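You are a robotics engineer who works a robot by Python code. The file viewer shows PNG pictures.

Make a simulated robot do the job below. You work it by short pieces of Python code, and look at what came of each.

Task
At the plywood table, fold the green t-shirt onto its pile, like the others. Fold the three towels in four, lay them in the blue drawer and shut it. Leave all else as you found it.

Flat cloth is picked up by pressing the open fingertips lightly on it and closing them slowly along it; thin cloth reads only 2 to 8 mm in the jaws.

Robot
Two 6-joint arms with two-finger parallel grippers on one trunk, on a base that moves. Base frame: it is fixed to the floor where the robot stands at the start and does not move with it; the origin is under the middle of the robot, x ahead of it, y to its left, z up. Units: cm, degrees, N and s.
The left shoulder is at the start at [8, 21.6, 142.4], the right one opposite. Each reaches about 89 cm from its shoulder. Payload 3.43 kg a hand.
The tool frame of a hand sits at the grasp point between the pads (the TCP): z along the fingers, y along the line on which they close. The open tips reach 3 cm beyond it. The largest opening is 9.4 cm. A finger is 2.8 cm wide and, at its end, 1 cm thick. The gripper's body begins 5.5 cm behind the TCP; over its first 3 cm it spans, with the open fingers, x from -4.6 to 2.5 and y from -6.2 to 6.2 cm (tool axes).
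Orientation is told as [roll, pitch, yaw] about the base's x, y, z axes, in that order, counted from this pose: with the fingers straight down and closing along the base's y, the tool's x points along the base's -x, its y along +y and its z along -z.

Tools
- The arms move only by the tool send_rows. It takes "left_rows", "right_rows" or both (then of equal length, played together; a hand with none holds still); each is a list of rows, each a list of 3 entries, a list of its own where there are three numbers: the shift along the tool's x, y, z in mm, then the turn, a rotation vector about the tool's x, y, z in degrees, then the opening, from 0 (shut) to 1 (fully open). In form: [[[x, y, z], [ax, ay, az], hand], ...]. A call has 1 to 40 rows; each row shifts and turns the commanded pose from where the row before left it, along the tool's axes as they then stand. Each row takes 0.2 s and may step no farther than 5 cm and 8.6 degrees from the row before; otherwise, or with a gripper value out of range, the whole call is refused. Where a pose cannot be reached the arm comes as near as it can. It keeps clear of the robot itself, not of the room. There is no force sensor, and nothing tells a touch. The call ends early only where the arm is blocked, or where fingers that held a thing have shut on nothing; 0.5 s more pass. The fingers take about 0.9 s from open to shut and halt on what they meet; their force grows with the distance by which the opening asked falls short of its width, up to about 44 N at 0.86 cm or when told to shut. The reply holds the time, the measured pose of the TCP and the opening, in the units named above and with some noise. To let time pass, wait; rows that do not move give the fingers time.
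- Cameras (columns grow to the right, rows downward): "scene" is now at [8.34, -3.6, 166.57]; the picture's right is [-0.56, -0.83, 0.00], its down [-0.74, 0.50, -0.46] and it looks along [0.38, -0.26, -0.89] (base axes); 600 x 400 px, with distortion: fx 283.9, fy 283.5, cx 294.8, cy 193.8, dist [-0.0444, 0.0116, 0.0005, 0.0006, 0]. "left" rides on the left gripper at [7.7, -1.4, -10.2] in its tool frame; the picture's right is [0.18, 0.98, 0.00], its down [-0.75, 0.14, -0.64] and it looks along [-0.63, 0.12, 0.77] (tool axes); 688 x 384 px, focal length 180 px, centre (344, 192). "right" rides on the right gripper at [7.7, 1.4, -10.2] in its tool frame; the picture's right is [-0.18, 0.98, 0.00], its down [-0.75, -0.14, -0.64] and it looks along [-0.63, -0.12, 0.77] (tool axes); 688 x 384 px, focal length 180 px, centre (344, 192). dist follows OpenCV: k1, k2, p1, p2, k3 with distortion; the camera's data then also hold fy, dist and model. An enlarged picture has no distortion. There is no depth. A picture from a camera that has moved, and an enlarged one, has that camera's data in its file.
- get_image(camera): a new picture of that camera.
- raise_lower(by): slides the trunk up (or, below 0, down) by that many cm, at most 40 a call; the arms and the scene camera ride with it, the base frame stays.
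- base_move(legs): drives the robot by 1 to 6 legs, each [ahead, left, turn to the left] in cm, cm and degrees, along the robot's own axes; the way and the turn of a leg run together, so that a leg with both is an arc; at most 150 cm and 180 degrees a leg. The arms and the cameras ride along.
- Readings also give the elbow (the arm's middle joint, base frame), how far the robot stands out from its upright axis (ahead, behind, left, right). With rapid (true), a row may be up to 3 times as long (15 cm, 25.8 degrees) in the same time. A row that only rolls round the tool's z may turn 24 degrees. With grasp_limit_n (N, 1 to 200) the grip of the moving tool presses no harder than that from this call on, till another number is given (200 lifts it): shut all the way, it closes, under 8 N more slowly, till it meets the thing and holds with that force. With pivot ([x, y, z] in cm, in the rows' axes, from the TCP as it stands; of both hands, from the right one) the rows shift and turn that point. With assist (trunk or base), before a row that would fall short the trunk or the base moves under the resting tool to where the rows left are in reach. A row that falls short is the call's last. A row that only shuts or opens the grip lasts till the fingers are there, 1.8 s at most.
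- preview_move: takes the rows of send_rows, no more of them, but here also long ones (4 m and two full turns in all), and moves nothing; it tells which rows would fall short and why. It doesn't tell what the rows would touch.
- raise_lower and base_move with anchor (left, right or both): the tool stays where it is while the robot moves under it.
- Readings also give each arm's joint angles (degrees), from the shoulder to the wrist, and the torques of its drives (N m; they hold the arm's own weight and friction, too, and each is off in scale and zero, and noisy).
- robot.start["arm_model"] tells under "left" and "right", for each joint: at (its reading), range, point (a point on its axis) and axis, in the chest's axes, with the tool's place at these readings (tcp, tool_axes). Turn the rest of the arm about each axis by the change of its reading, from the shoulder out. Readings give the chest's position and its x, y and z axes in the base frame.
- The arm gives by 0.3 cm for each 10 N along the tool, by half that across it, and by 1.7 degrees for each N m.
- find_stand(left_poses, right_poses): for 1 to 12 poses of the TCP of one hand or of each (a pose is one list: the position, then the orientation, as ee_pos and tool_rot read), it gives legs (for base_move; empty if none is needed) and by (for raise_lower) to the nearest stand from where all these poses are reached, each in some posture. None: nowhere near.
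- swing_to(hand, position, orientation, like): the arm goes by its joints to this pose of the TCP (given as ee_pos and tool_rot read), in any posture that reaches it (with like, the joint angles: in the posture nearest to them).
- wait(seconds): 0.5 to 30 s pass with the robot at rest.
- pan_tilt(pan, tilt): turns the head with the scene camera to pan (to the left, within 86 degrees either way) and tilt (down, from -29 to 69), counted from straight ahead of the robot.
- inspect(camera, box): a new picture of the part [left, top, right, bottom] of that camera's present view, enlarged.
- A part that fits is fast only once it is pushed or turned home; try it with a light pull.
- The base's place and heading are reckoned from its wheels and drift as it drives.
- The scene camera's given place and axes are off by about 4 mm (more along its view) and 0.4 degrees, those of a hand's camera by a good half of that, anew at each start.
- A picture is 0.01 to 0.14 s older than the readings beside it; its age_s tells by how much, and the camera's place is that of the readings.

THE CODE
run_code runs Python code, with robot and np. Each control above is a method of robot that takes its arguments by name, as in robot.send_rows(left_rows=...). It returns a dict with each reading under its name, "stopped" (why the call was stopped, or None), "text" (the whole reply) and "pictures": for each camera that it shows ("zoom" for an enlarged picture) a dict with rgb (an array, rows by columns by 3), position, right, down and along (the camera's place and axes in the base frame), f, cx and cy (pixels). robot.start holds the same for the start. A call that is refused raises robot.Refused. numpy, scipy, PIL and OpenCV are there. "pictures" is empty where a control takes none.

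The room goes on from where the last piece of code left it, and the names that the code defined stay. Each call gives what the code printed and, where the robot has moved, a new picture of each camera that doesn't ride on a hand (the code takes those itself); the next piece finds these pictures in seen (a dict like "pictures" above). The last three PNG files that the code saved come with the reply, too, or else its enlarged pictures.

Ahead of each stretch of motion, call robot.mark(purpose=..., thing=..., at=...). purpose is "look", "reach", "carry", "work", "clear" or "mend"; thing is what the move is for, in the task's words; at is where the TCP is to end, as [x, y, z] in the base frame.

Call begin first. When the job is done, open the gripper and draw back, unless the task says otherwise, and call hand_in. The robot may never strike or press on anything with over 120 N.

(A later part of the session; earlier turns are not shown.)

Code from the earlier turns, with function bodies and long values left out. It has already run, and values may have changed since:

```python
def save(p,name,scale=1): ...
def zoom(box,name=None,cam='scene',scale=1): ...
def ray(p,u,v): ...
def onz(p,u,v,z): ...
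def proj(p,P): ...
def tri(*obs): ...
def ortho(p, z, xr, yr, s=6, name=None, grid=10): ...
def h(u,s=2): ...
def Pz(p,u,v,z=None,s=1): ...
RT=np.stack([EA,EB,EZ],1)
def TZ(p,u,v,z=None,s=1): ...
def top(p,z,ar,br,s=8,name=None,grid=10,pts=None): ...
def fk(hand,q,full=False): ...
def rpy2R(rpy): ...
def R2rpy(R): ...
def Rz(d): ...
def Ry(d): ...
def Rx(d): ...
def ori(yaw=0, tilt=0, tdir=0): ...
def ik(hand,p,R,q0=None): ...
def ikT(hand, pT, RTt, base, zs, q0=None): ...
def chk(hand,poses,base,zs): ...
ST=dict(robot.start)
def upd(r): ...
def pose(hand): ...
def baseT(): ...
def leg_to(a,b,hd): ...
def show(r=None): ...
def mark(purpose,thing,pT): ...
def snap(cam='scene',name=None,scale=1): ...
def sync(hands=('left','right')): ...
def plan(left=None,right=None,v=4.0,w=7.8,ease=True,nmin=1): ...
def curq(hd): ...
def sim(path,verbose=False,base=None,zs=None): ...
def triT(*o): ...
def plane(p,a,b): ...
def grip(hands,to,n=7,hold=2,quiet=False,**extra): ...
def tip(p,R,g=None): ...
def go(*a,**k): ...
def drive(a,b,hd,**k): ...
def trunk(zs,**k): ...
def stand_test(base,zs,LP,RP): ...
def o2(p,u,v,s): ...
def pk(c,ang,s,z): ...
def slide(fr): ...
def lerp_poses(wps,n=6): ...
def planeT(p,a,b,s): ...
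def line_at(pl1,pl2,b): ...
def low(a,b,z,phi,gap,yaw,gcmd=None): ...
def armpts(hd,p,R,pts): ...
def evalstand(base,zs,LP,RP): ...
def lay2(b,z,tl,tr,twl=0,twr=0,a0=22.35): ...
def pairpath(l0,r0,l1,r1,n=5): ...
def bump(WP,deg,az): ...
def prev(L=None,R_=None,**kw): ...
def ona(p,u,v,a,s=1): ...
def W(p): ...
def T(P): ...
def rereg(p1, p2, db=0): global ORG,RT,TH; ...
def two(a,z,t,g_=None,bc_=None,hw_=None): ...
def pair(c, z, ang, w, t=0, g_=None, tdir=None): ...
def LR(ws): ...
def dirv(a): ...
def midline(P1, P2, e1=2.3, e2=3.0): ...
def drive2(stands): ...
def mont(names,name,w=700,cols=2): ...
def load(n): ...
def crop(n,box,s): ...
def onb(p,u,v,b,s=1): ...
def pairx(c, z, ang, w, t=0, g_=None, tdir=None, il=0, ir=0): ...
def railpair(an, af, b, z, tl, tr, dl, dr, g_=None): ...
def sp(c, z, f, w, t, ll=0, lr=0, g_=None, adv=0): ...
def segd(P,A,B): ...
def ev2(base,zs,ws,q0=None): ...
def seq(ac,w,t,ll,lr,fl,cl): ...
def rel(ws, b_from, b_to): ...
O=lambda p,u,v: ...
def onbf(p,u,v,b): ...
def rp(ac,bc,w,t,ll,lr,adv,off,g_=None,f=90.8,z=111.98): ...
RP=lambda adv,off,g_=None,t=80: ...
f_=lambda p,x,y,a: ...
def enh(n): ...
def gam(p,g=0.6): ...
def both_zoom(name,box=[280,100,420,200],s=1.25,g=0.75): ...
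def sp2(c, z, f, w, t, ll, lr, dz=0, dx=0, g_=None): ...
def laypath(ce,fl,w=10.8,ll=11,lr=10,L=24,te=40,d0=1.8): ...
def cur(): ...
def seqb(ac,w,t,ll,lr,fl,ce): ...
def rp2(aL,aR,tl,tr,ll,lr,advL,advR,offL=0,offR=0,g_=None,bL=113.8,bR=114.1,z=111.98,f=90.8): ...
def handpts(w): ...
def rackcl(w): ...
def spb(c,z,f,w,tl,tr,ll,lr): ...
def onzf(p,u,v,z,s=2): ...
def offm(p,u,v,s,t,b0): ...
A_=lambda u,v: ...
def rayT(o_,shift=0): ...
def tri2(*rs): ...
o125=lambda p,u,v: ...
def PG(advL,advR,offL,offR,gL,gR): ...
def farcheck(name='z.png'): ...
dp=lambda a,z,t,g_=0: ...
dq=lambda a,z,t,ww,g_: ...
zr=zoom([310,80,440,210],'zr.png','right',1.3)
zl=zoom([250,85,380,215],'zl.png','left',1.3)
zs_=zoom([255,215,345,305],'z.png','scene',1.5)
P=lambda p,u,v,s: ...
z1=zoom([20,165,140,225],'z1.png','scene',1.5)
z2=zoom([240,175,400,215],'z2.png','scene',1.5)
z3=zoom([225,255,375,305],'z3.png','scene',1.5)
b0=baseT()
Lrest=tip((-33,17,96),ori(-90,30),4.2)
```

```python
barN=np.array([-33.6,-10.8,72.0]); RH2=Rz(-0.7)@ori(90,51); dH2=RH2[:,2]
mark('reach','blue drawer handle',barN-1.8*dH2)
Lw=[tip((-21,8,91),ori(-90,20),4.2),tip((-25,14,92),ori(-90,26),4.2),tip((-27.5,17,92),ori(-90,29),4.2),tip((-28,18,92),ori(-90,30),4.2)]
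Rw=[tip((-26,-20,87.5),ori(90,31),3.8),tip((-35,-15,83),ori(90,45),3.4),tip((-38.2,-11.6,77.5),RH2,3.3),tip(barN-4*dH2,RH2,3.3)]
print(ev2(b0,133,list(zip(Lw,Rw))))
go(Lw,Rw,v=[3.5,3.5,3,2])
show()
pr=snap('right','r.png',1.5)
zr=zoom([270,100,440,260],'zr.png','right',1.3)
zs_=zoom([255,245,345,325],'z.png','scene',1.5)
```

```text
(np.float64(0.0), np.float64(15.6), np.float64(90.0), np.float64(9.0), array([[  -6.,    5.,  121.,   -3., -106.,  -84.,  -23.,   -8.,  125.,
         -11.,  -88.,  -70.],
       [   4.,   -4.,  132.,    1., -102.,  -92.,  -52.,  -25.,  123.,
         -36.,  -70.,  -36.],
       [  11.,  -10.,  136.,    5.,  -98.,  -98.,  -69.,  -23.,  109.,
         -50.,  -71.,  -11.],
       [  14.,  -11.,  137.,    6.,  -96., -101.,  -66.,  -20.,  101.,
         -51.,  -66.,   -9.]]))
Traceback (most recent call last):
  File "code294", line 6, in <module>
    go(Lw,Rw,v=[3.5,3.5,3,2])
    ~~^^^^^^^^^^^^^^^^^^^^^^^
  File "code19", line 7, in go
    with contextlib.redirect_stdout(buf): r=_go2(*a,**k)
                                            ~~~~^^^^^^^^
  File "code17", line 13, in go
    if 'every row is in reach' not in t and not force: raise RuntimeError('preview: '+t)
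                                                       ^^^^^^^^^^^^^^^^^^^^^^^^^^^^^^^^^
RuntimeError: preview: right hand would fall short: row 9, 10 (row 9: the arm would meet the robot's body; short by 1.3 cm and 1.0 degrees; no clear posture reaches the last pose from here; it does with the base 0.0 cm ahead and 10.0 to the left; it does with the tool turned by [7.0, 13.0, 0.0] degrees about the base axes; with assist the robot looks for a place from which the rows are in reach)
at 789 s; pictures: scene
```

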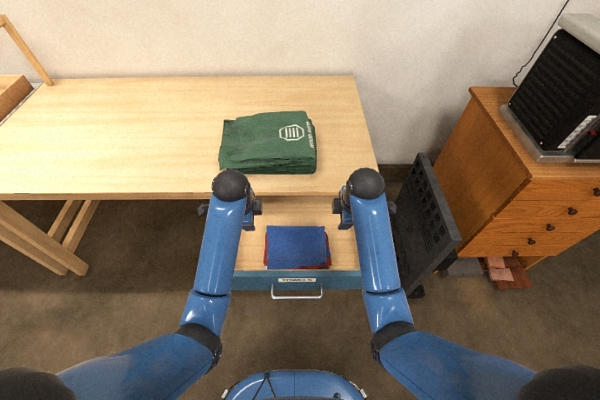

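```python
def RHl(tl,ln): 
    R=Rz(-0.7)@ori(90,tl)
    for s_ in (1,-1):
        R2=R@Ry(s_*ln)
        if R2[1,2]>R[1,2]-1e-9: return R2
for tl in (45,50):
  for ln in (12,16,20):
    barN=np.array([-33.6,-11,72.0]); RH2=RHl(tl,ln); dH2=RH2[:,2]
    Rw=[tip((-26,-20,87.5),RHl(30,ln*0.4),3.8),tip((-34.5,-15.5,83),RHl(tl-6,ln*0.8),3.4),tip(barN-4*dH2+[-1,-0.6,2.6],RH2,3.3),tip(barN-4*dH2,RH2,3.3)]
    ws=list(zip(Lw,Rw))+[(Lw[-1],tip(barN+1.2*dH2+[x_,-0.0125*x_,0],RH2)) for x_ in (0,15,30)]
    e=ev2(b0,133,ws); print(tl,ln,e[:4],e[4][:,6].tolist(),e[4][-1,6:].tolist(),dH2.round(2))
    rows,path=plan(Lw,Rw,v=[3.5,3.5,3,2])
    print('   ',robot.preview_move(**{k+'_rows':x for k,x in rows.items()})['text'][:160])
```

```text
45 12 (np.float64(0.0), np.float64(21.6), np.float64(90.0), np.float64(9.0)) [-19.0, -38.0, -53.0, -51.0, -46.0, -27.0, -19.0] [-19.0, 26.0, 43.0, -4.0, -23.0, -73.0] [ 0.69  0.2  -0.69]
    every row is in reach
45 16 (np.float64(0.0), np.float64(22.4), np.float64(90.0), np.float64(9.0)) [-18.0, -34.0, -48.0, -47.0, -42.0, -25.0, -17.0] [-17.0, 26.0, 43.0, 10.0, -22.0, -87.0] [ 0.68  0.27 -0.68]
    every row is in reach
45 20 (np.float64(0.0), np.float64(23.1), np.float64(90.0), np.float64(9.0)) [-17.0, -30.0, -42.0, -41.0, -38.0, -22.0, -15.0] [-15.0, 26.0, 42.0, 25.0, -22.0, -102.0] [ 0.67  0.33 -0.66]
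    every row is in reach
50 12 (np.float64(0.0), np.float64(21.3), np.float64(90.0), np.float64(9.0)) [-19.0, -41.0, -57.0, -55.0, -48.0, -28.0, -20.0] [-20.0, 25.0, 42.0, -10.0, -17.0, -68.0] [ 0.75  0.2  -0.63]
    every row is in reach
50 16 (np.float64(0.0), np.float64(22.4), np.float64(90.0), np.float64(9.0)) [-18.0, -37.0, -52.0, -51.0, -45.0, -26.0, -18.0] [-18.0, 25.0, 42.0, 9.0, -15.0, -88.0] [ 0.74  0.27 -0.62]
    every row is in reach
50 20 (np.float64(0.0), np.float64(23.1), np.float64(90.0), np.float64(9.0)) [-17.0, -33.0, -46.0, -45.0, -41.0, -23.0, -16.0] [-16.0, 25.0, 41.0, 31.0, -16.0, -110.0] [ 0.72  0.33 -0.6 ]
    every row is in reach
at 789 s; pictures: scene
```

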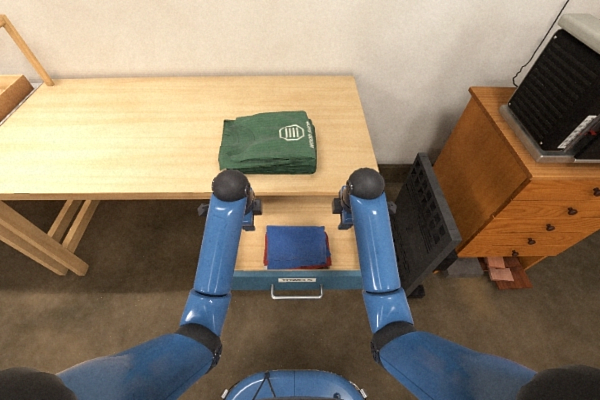

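```python
tl,ln=48,15
barN=np.array([-33.6,-10.8,72.0]); RH2=RHl(tl,ln); dH2=RH2[:,2]
Rw=[tip((-26,-20,87.5),RHl(30,ln*0.4),3.8),tip((-34.5,-15.5,83),RHl(tl-6,ln*0.8),3.4),tip(barN-4*dH2+[-0.9,-0.6,2.6],RH2,3.3),tip(barN-4*dH2,RH2,3.3)]
mark('reach','blue drawer handle',barN-1.8*dH2)
go(Lw,Rw,v=[3.5,3.5,3,2])
show()
pr=snap('right','r.png',1.5)
zr=zoom([270,100,440,260],'zr.png','right',1.3)
zs_=zoom([255,245,345,325],'z.png','scene',1.5)
```

```text
left at [-29.53  18.02  94.55] off [-0.03  0.02 -0.05] rot off 0.4 gap 4.05 tq [0.36, 6.25, 0.56, 6.25, -0.03, 0.47, 0.16]
right at [-38.72 -12.57  76.37] off [-0.07 -0.02 -0.15] rot off 0.2 gap 3.35 tq [0.45, 0.29, 0.27, 10.2, -0.32, 0.8, -0.13]
left [-29.53  18.02  94.55] rpy [ 29.8  -0.2 -89.8] gap 4.05 q [13.5, -11.1, 0.0, 137.0, 6.2, -96.6, -99.8] tq [0.36, 6.25, 0.56, 6.25, -0.03, 0.47, 0.16]
right [-38.72 -12.57  76.37] rpy [-49.  -10.1 100.4] gap 3.35 q [-50.1, -27.9, 0.0, 107.1, -36.8, -39.5, -26.3] tq [0.45, 0.29, 0.27, 10.2, -0.32, 0.8, -0.13]
t 791.4 base [-72.   -8.9  -1.1] zs 133.0 out [46.0, 36.0, 38.0, 40.0] head [0.1, 52.1]
at 791 s; pictures: scene, r.png, zr.png, z.png
```

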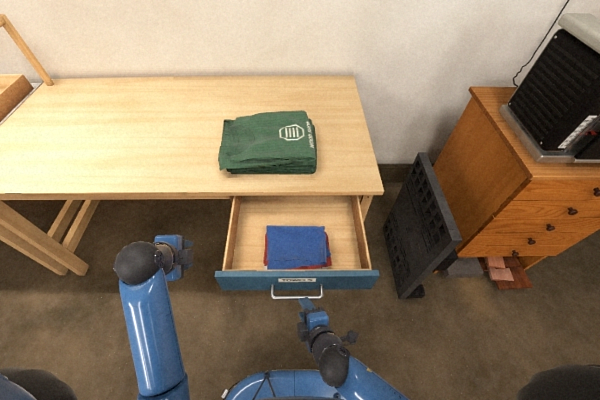

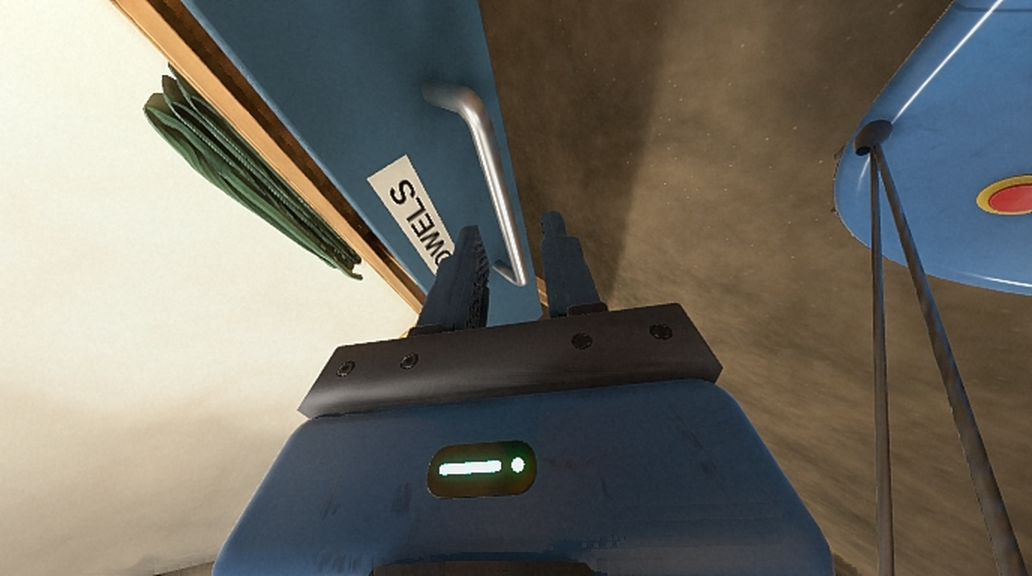

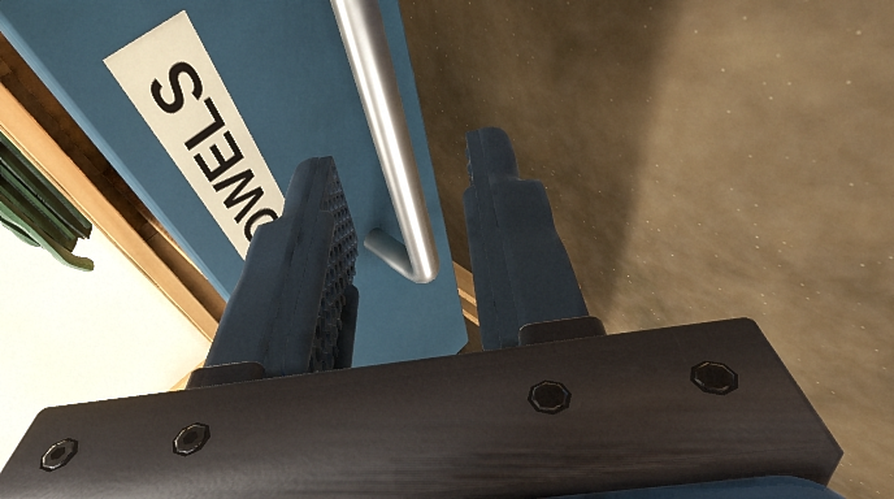

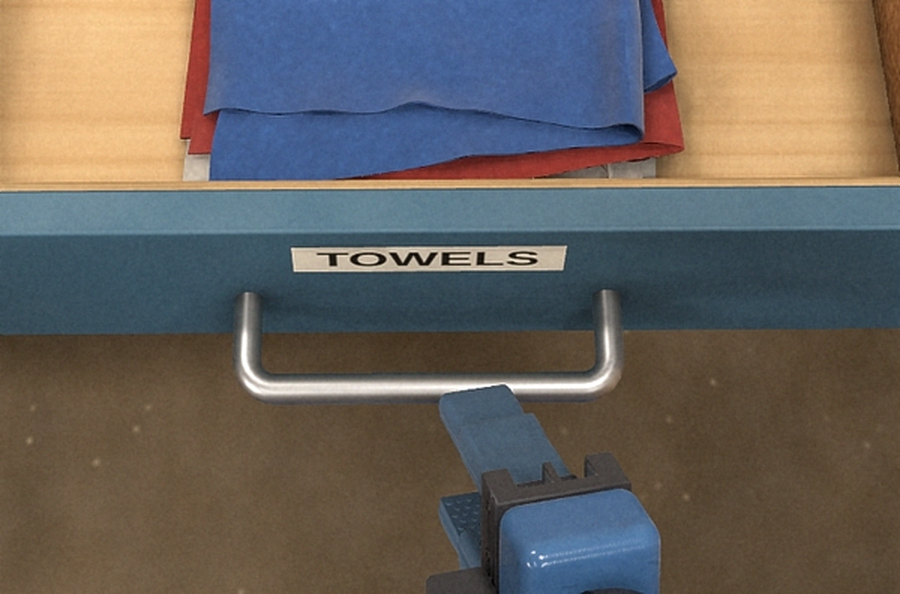

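```python
def plane(p,a,b,s):
    o,d1=ray(p,h(a[0],s),h(a[1],s)); _,d2=ray(p,h(b[0],s),h(b[1],s))
    o=T(o); n=np.cross(d1@RT,d2@RT); n/=np.linalg.norm(n); return n,n@o
n1,c1=plane(zr,(353,0),(421,255),1.3); n2,c2=plane(zs_,(290,388),(570,385),1.5)
for b_ in (-16,-10.8,-4):
    x=np.linalg.solve(np.array([n1,n2,[0,1,0]]),[c1,c2,b_]); p_,R_=pose('right'); print(x.round(2),'tool',(R_.T@(x-p_)).round(2))
print('label corners',triT(P(zr,185,11,1.3),P(zs_,564,269,1.5)),triT(P(zr,104,61,1.3),P(zs_,567,246,1.5)))
```

```text
[-34.22 -16.    73.13] tool [ 4.69 -0.64  4.48]
[-34.21 -10.8   73.21] tool [-0.36 -0.65  5.73]
[-34.2   -4.    73.32] tool [-6.96 -0.66  7.37]
label corners (array([-30.23, -15.76,  75.59]), [0.2, 0.2]) (array([-30.23, -15.75,  78.06]), [0.21, 0.21])
at 791 s; pictures: none, as the robot has not moved
```

```python
barN=np.array([-34.2,-10.8,73.15])
mark('reach','blue drawer handle',barN-1.5*dH2)
go(None,[tip(barN-1.0*dH2,RH2,3.3),tip(barN+1.5*dH2,RH2,3.3)],v=[2,1.5])
grip(['right'],0,n=4,hold=2)
print(ST['right_joint torques'])
assert 0.7<ST['right_finger_gap']<1.5
sl=np.array([1,-0.0125,0])
p0=barN+1.5*dH2
mark('work','blue drawer',barN-1.5*dH2+30.2*sl)
go(None,[tip(p0+2*sl,RH2),tip(p0+25*sl,RH2),tip(p0+28.8*sl,RH2)],v=[1.5,2.6,1.3])
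show()
pr=snap('right','r.png',1.5)
zs_=zoom([235,170,365,240],'z.png','scene',1.5)
```

```text
right at [-35.32 -11.12  74.01] off [-0.04  0.05 -0.11] rot off 0.2 gap 3.35 tq [0.14, 1.88, 0.31, 9.95, -0.32, 0.8, -0.08]
{'right': (1.18, array([ 0.06, -0.03,  0.04]))} t 795.0
[-1.38, 0.4, 0.24, 7.96, 0.0, 0.53, 0.19]
right at [ -7.07 -11.7   74.17] off [-0.59 -0.17  0.05] rot off 0.4 gap 1.18 tq [-0.61, 19.9, 0.26, 10.19, 0.28, 2.19, -0.26]
left [-29.68  17.97  94.65] rpy [ 29.9  -0.1 -89.8] gap 4.05 q [13.4, -11.1, 0.0, 137.0, 6.1, -96.7, -99.7] tq [0.96, 6.35, 0.59, 6.38, 0.09, 0.52, 0.11]
right [ -7.07 -11.7   74.17] rpy [-48.8 -10.1 100.8] gap 1.18 q [-18.5, 19.5, 0.0, 53.8, 4.2, -23.9, -81.9] tq [-0.61, 19.9, 0.26, 10.19, 0.28, 2.19, -0.26]
t 798.4 base [-72.   -8.9  -1.1] zs 133.0 out [69.0, 36.0, 38.0, 36.0] head [0.1, 52.1]
at 798 s; pictures: scene, r.png, z.png
```

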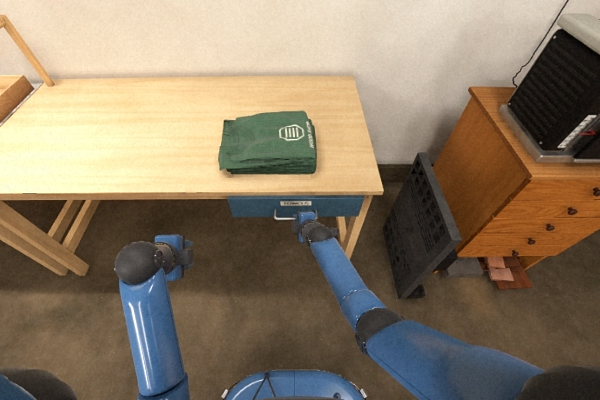

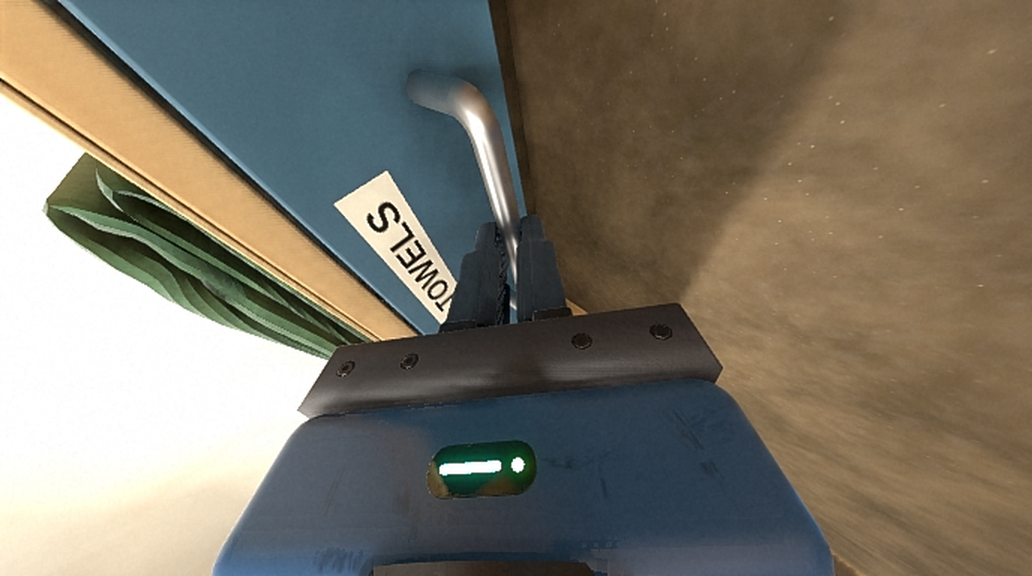

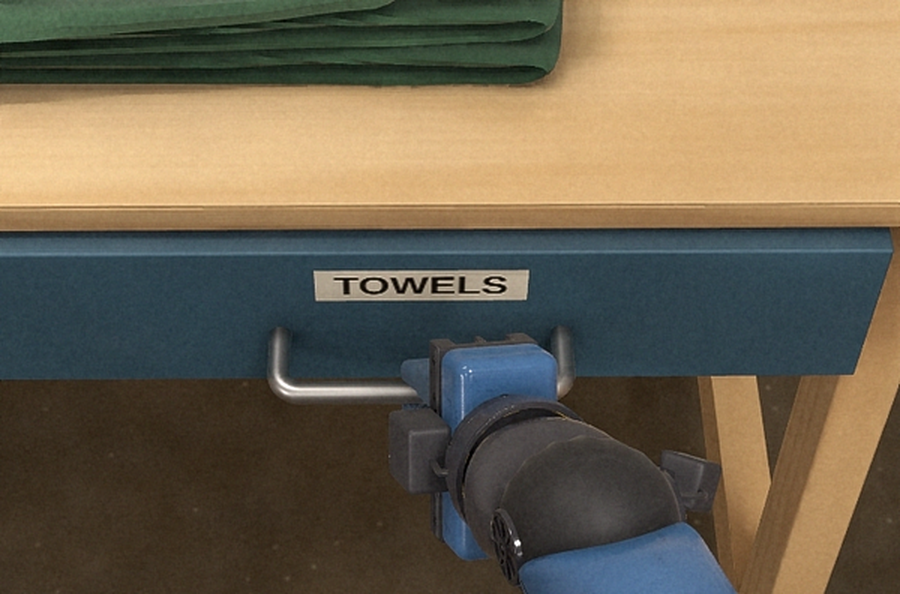

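```python
print('front top outer',[TZ(zs_,u,v,79.4,1.5).tolist() for u,v in ((10,254),(430,252),(888,251))],'edge',TZ(zs_,430,205,82,1.5))
go(None,[tip(p0+30.6*sl,RH2)],nmin=4)
pr=snap('right','r.png',1.5)
zs_=zoom([235,170,365,240],'z.png','scene',1.5)
```

```text
front top outer [[-1.8, 10.5, 79.4], [-2.0, -10.7, 79.4], [-2.4, -33.9, 79.4]] edge [ -1.1 -10.7  82. ]
right at [ -5.57 -11.71  74.16] off [-0.89 -0.15  0.04] rot off 0.5 gap 1.18 tq [2.11, 22.94, 0.23, 12.52, 0.04, 3.32, -0.23]
at 799 s; pictures: scene, r.png, z.png
```

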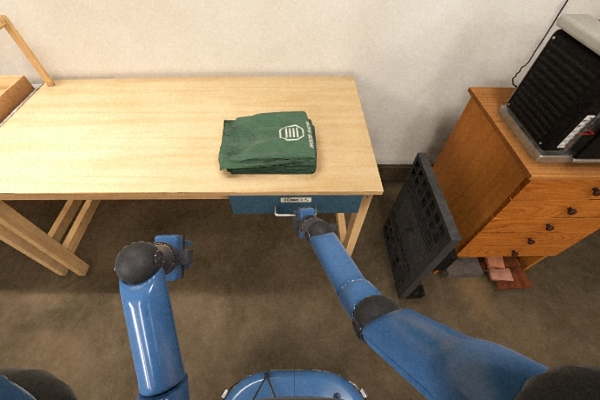

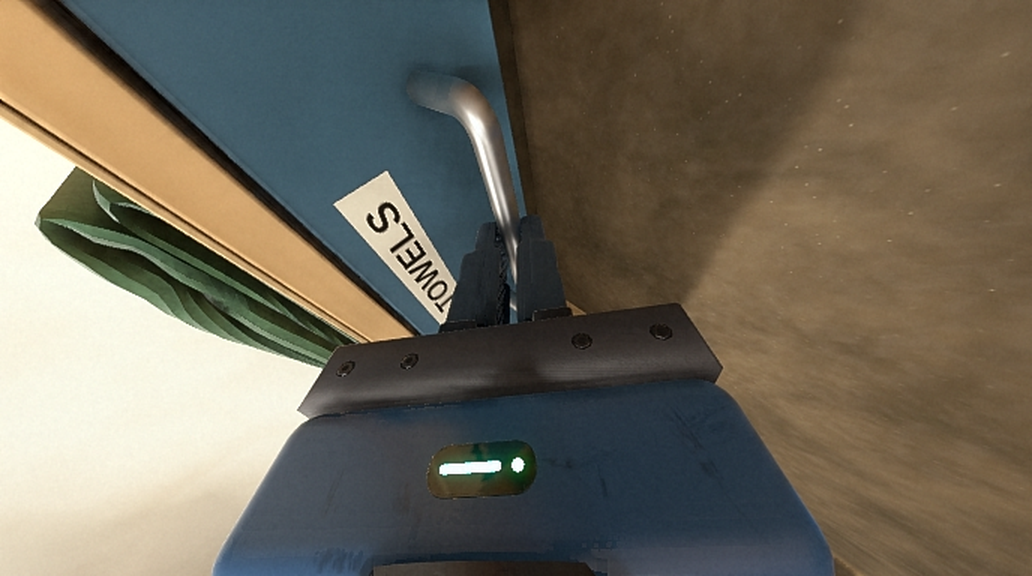

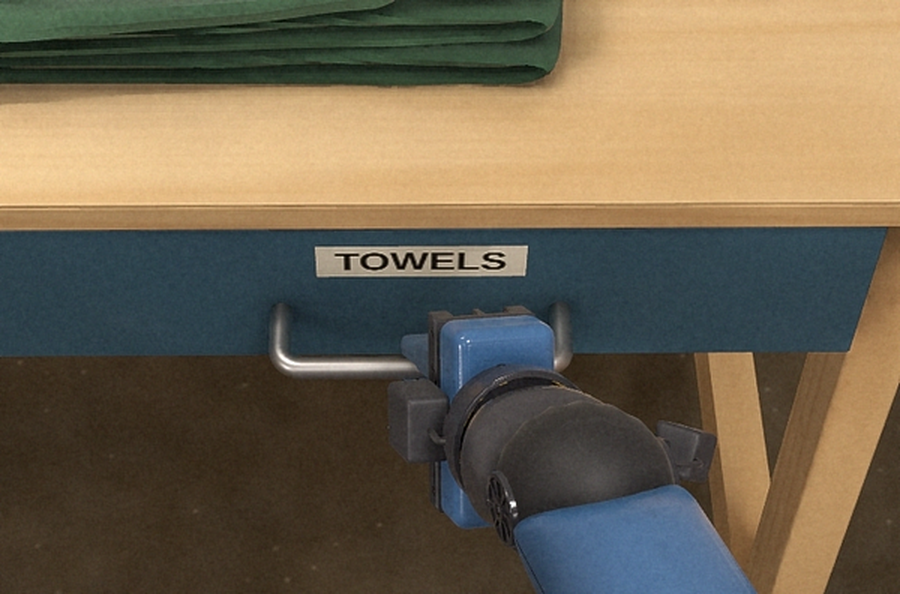

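```python
pe=p0+29.75*sl
Rrest=tip((-28,-30,90),ori(90,32),4.2)
mark('clear','blue drawer handle',Rrest[0])
go(None,[tip(pe,RH2,3.3)],nmin=4)
assert ST['right_finger_gap']>2.6
go(None,[tip(pe-4.5*dH2,RH2,3.3),tip((-17,-19,81),RHl(42,9),3.8),Rrest],v=[2,3.2,3.5])
show()
zs_=zoom([215,165,385,245],'z.png','scene',1.5)
zp=zoom([200,95,335,185],'zp.png','scene',1.5)
snap('scene','s.png',2)
print('bar',[ona(zs_,u,v,-4.5,1.5).tolist() for u,v in ((430,350),)])
```

```text
right at [ -5.52 -11.57  73.92] off [ 0.01 -0.03 -0.2 ] rot off 0.3 gap 3.27 tq [0.28, 17.04, 0.28, 9.35, 0.0, 1.35, -0.09]
right at [-29.7  -30.    92.42] off [-0.11 -0.   -0.12] rot off 0.3 gap 4.08 tq [-0.08, 4.9, 0.26, 9.54, -0.11, 0.77, -0.08]
left [-29.53  18.    94.56] rpy [ 29.8  -0.1 -89.8] gap 4.05 q [13.4, -11.1, 0.0, 137.0, 6.1, -96.7, -99.7] tq [0.78, 6.05, 0.61, 6.51, 0.05, 0.54, 0.12]
right [-29.7  -30.    92.42] rpy [-31.8  -0.2  90.1] gap 4.08 q [-1.7, -14.1, 0.0, 134.6, -0.1, -88.6, -89.5] tq [-0.08, 4.9, 0.26, 9.54, -0.11, 0.77, -0.08]
t 803.9 base [-72.   -8.9  -1.1] zs 133.0 out [47.0, 36.0, 38.0, 36.0] head [0.1, 52.1]
bar [[-4.5, -10.4, 72.7]]
at 804 s; pictures: scene, z.png, zp.png, s.png
```

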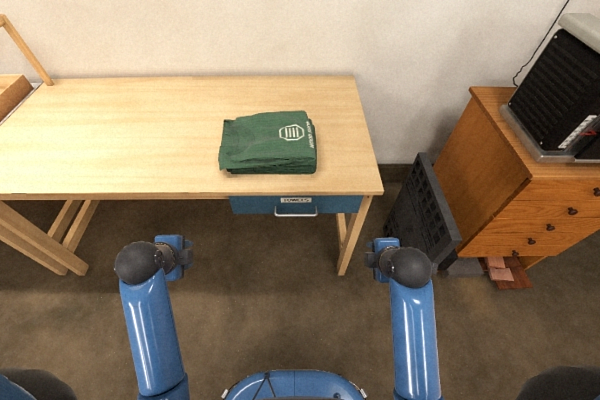

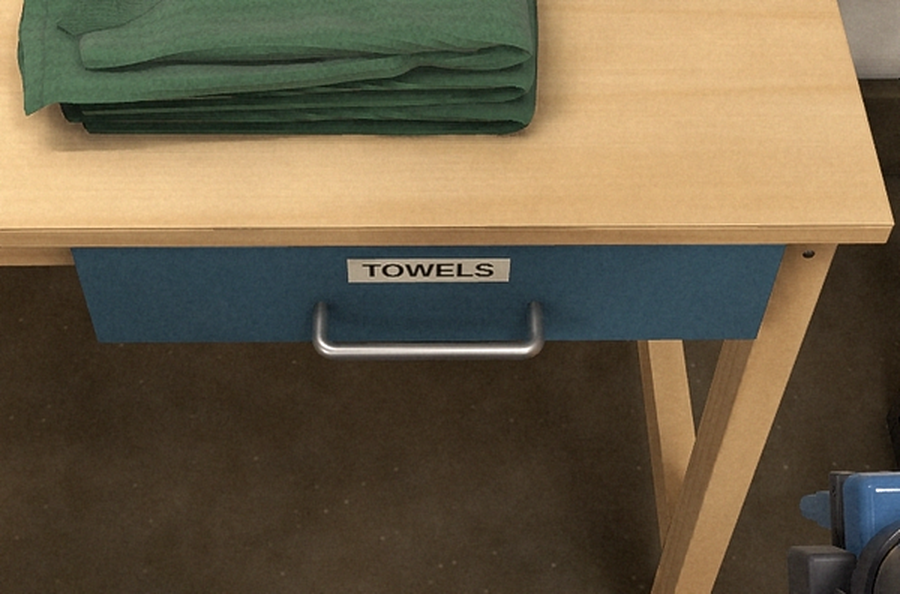

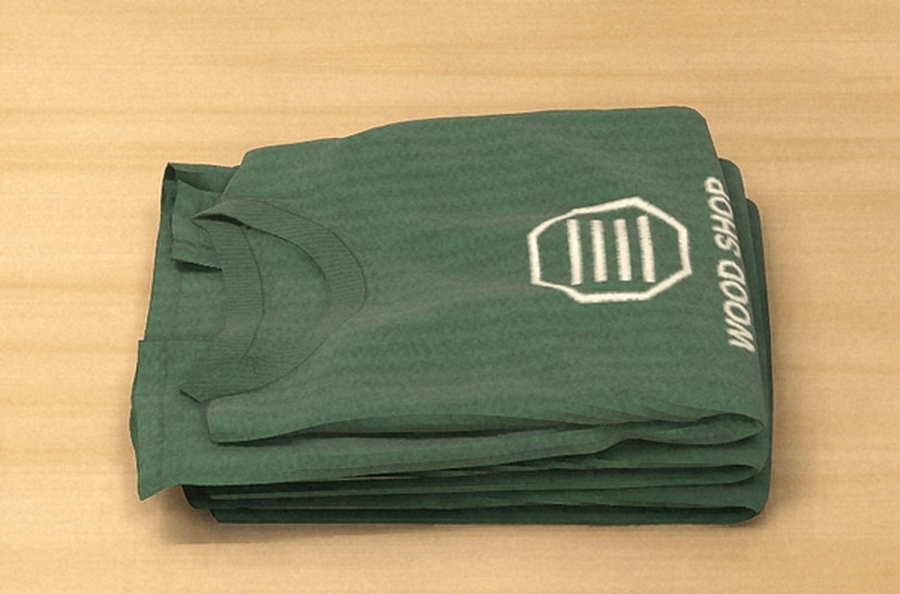

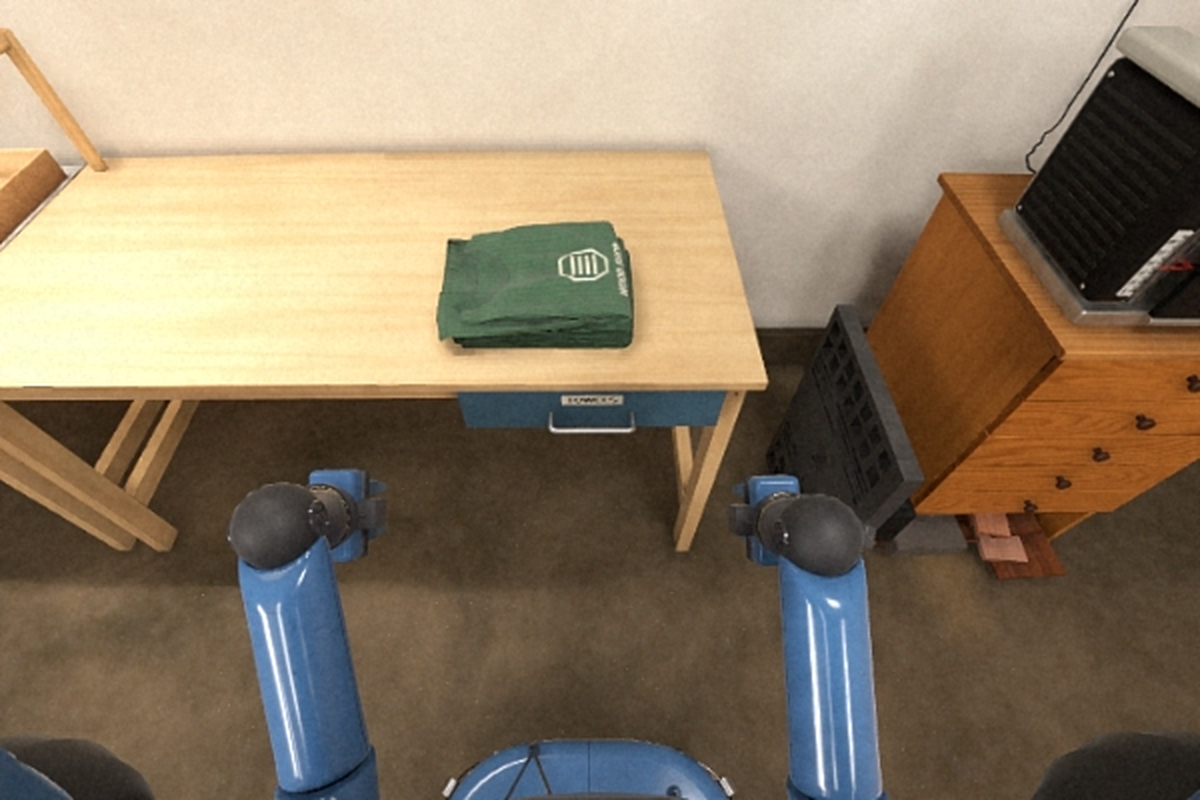

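```python
zc=zoom([235,170,365,240],'z.png','scene',1.5)
print('hem',TZ(zp,140,495,86,1.5),TZ(zp,165,168,86,1.5),'shoulder',TZ(zp,210,435,88,1.5),TZ(zp,245,155,88,1.5),'fold',TZ(zp,760,420,88,1.5),TZ(zp,695,110,88,1.5),'pile',TZ(zp,213,520,82.3,1.5),TZ(zp,760,520,82.3,1.5))
```

```text
hem [ 5.9 16.1 86. ] [33.7 18.5 86. ] shoulder [ 8.4 12.3 88. ] [32.3 13.1 88. ] fold [  9. -17.  88.] [ 36.3 -14.6  88. ] pile [ 7.4 13.  82.3] [  6.9 -17.2  82.3]
at 804 s; pictures: z.png
```

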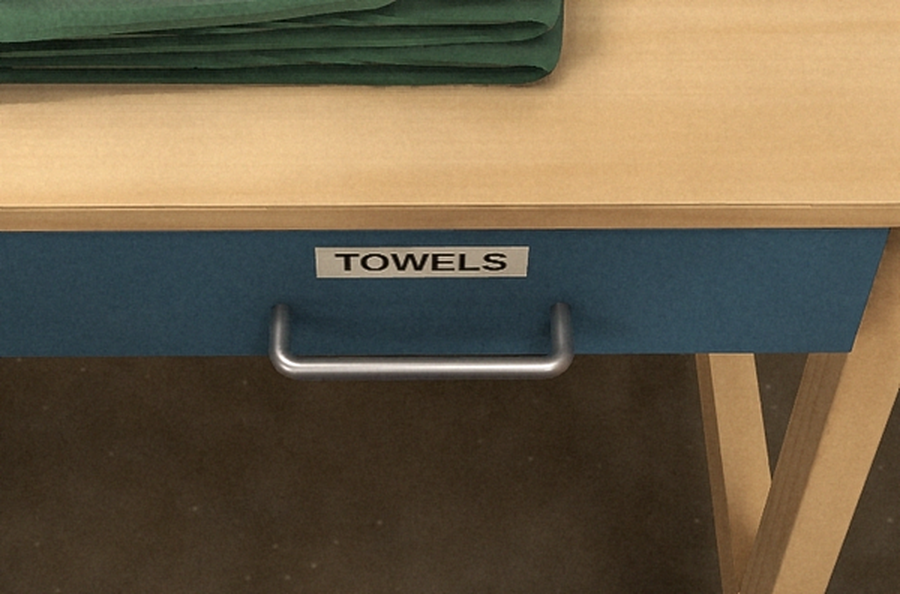

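Request:
hand_in()

```text
Handed in.
```

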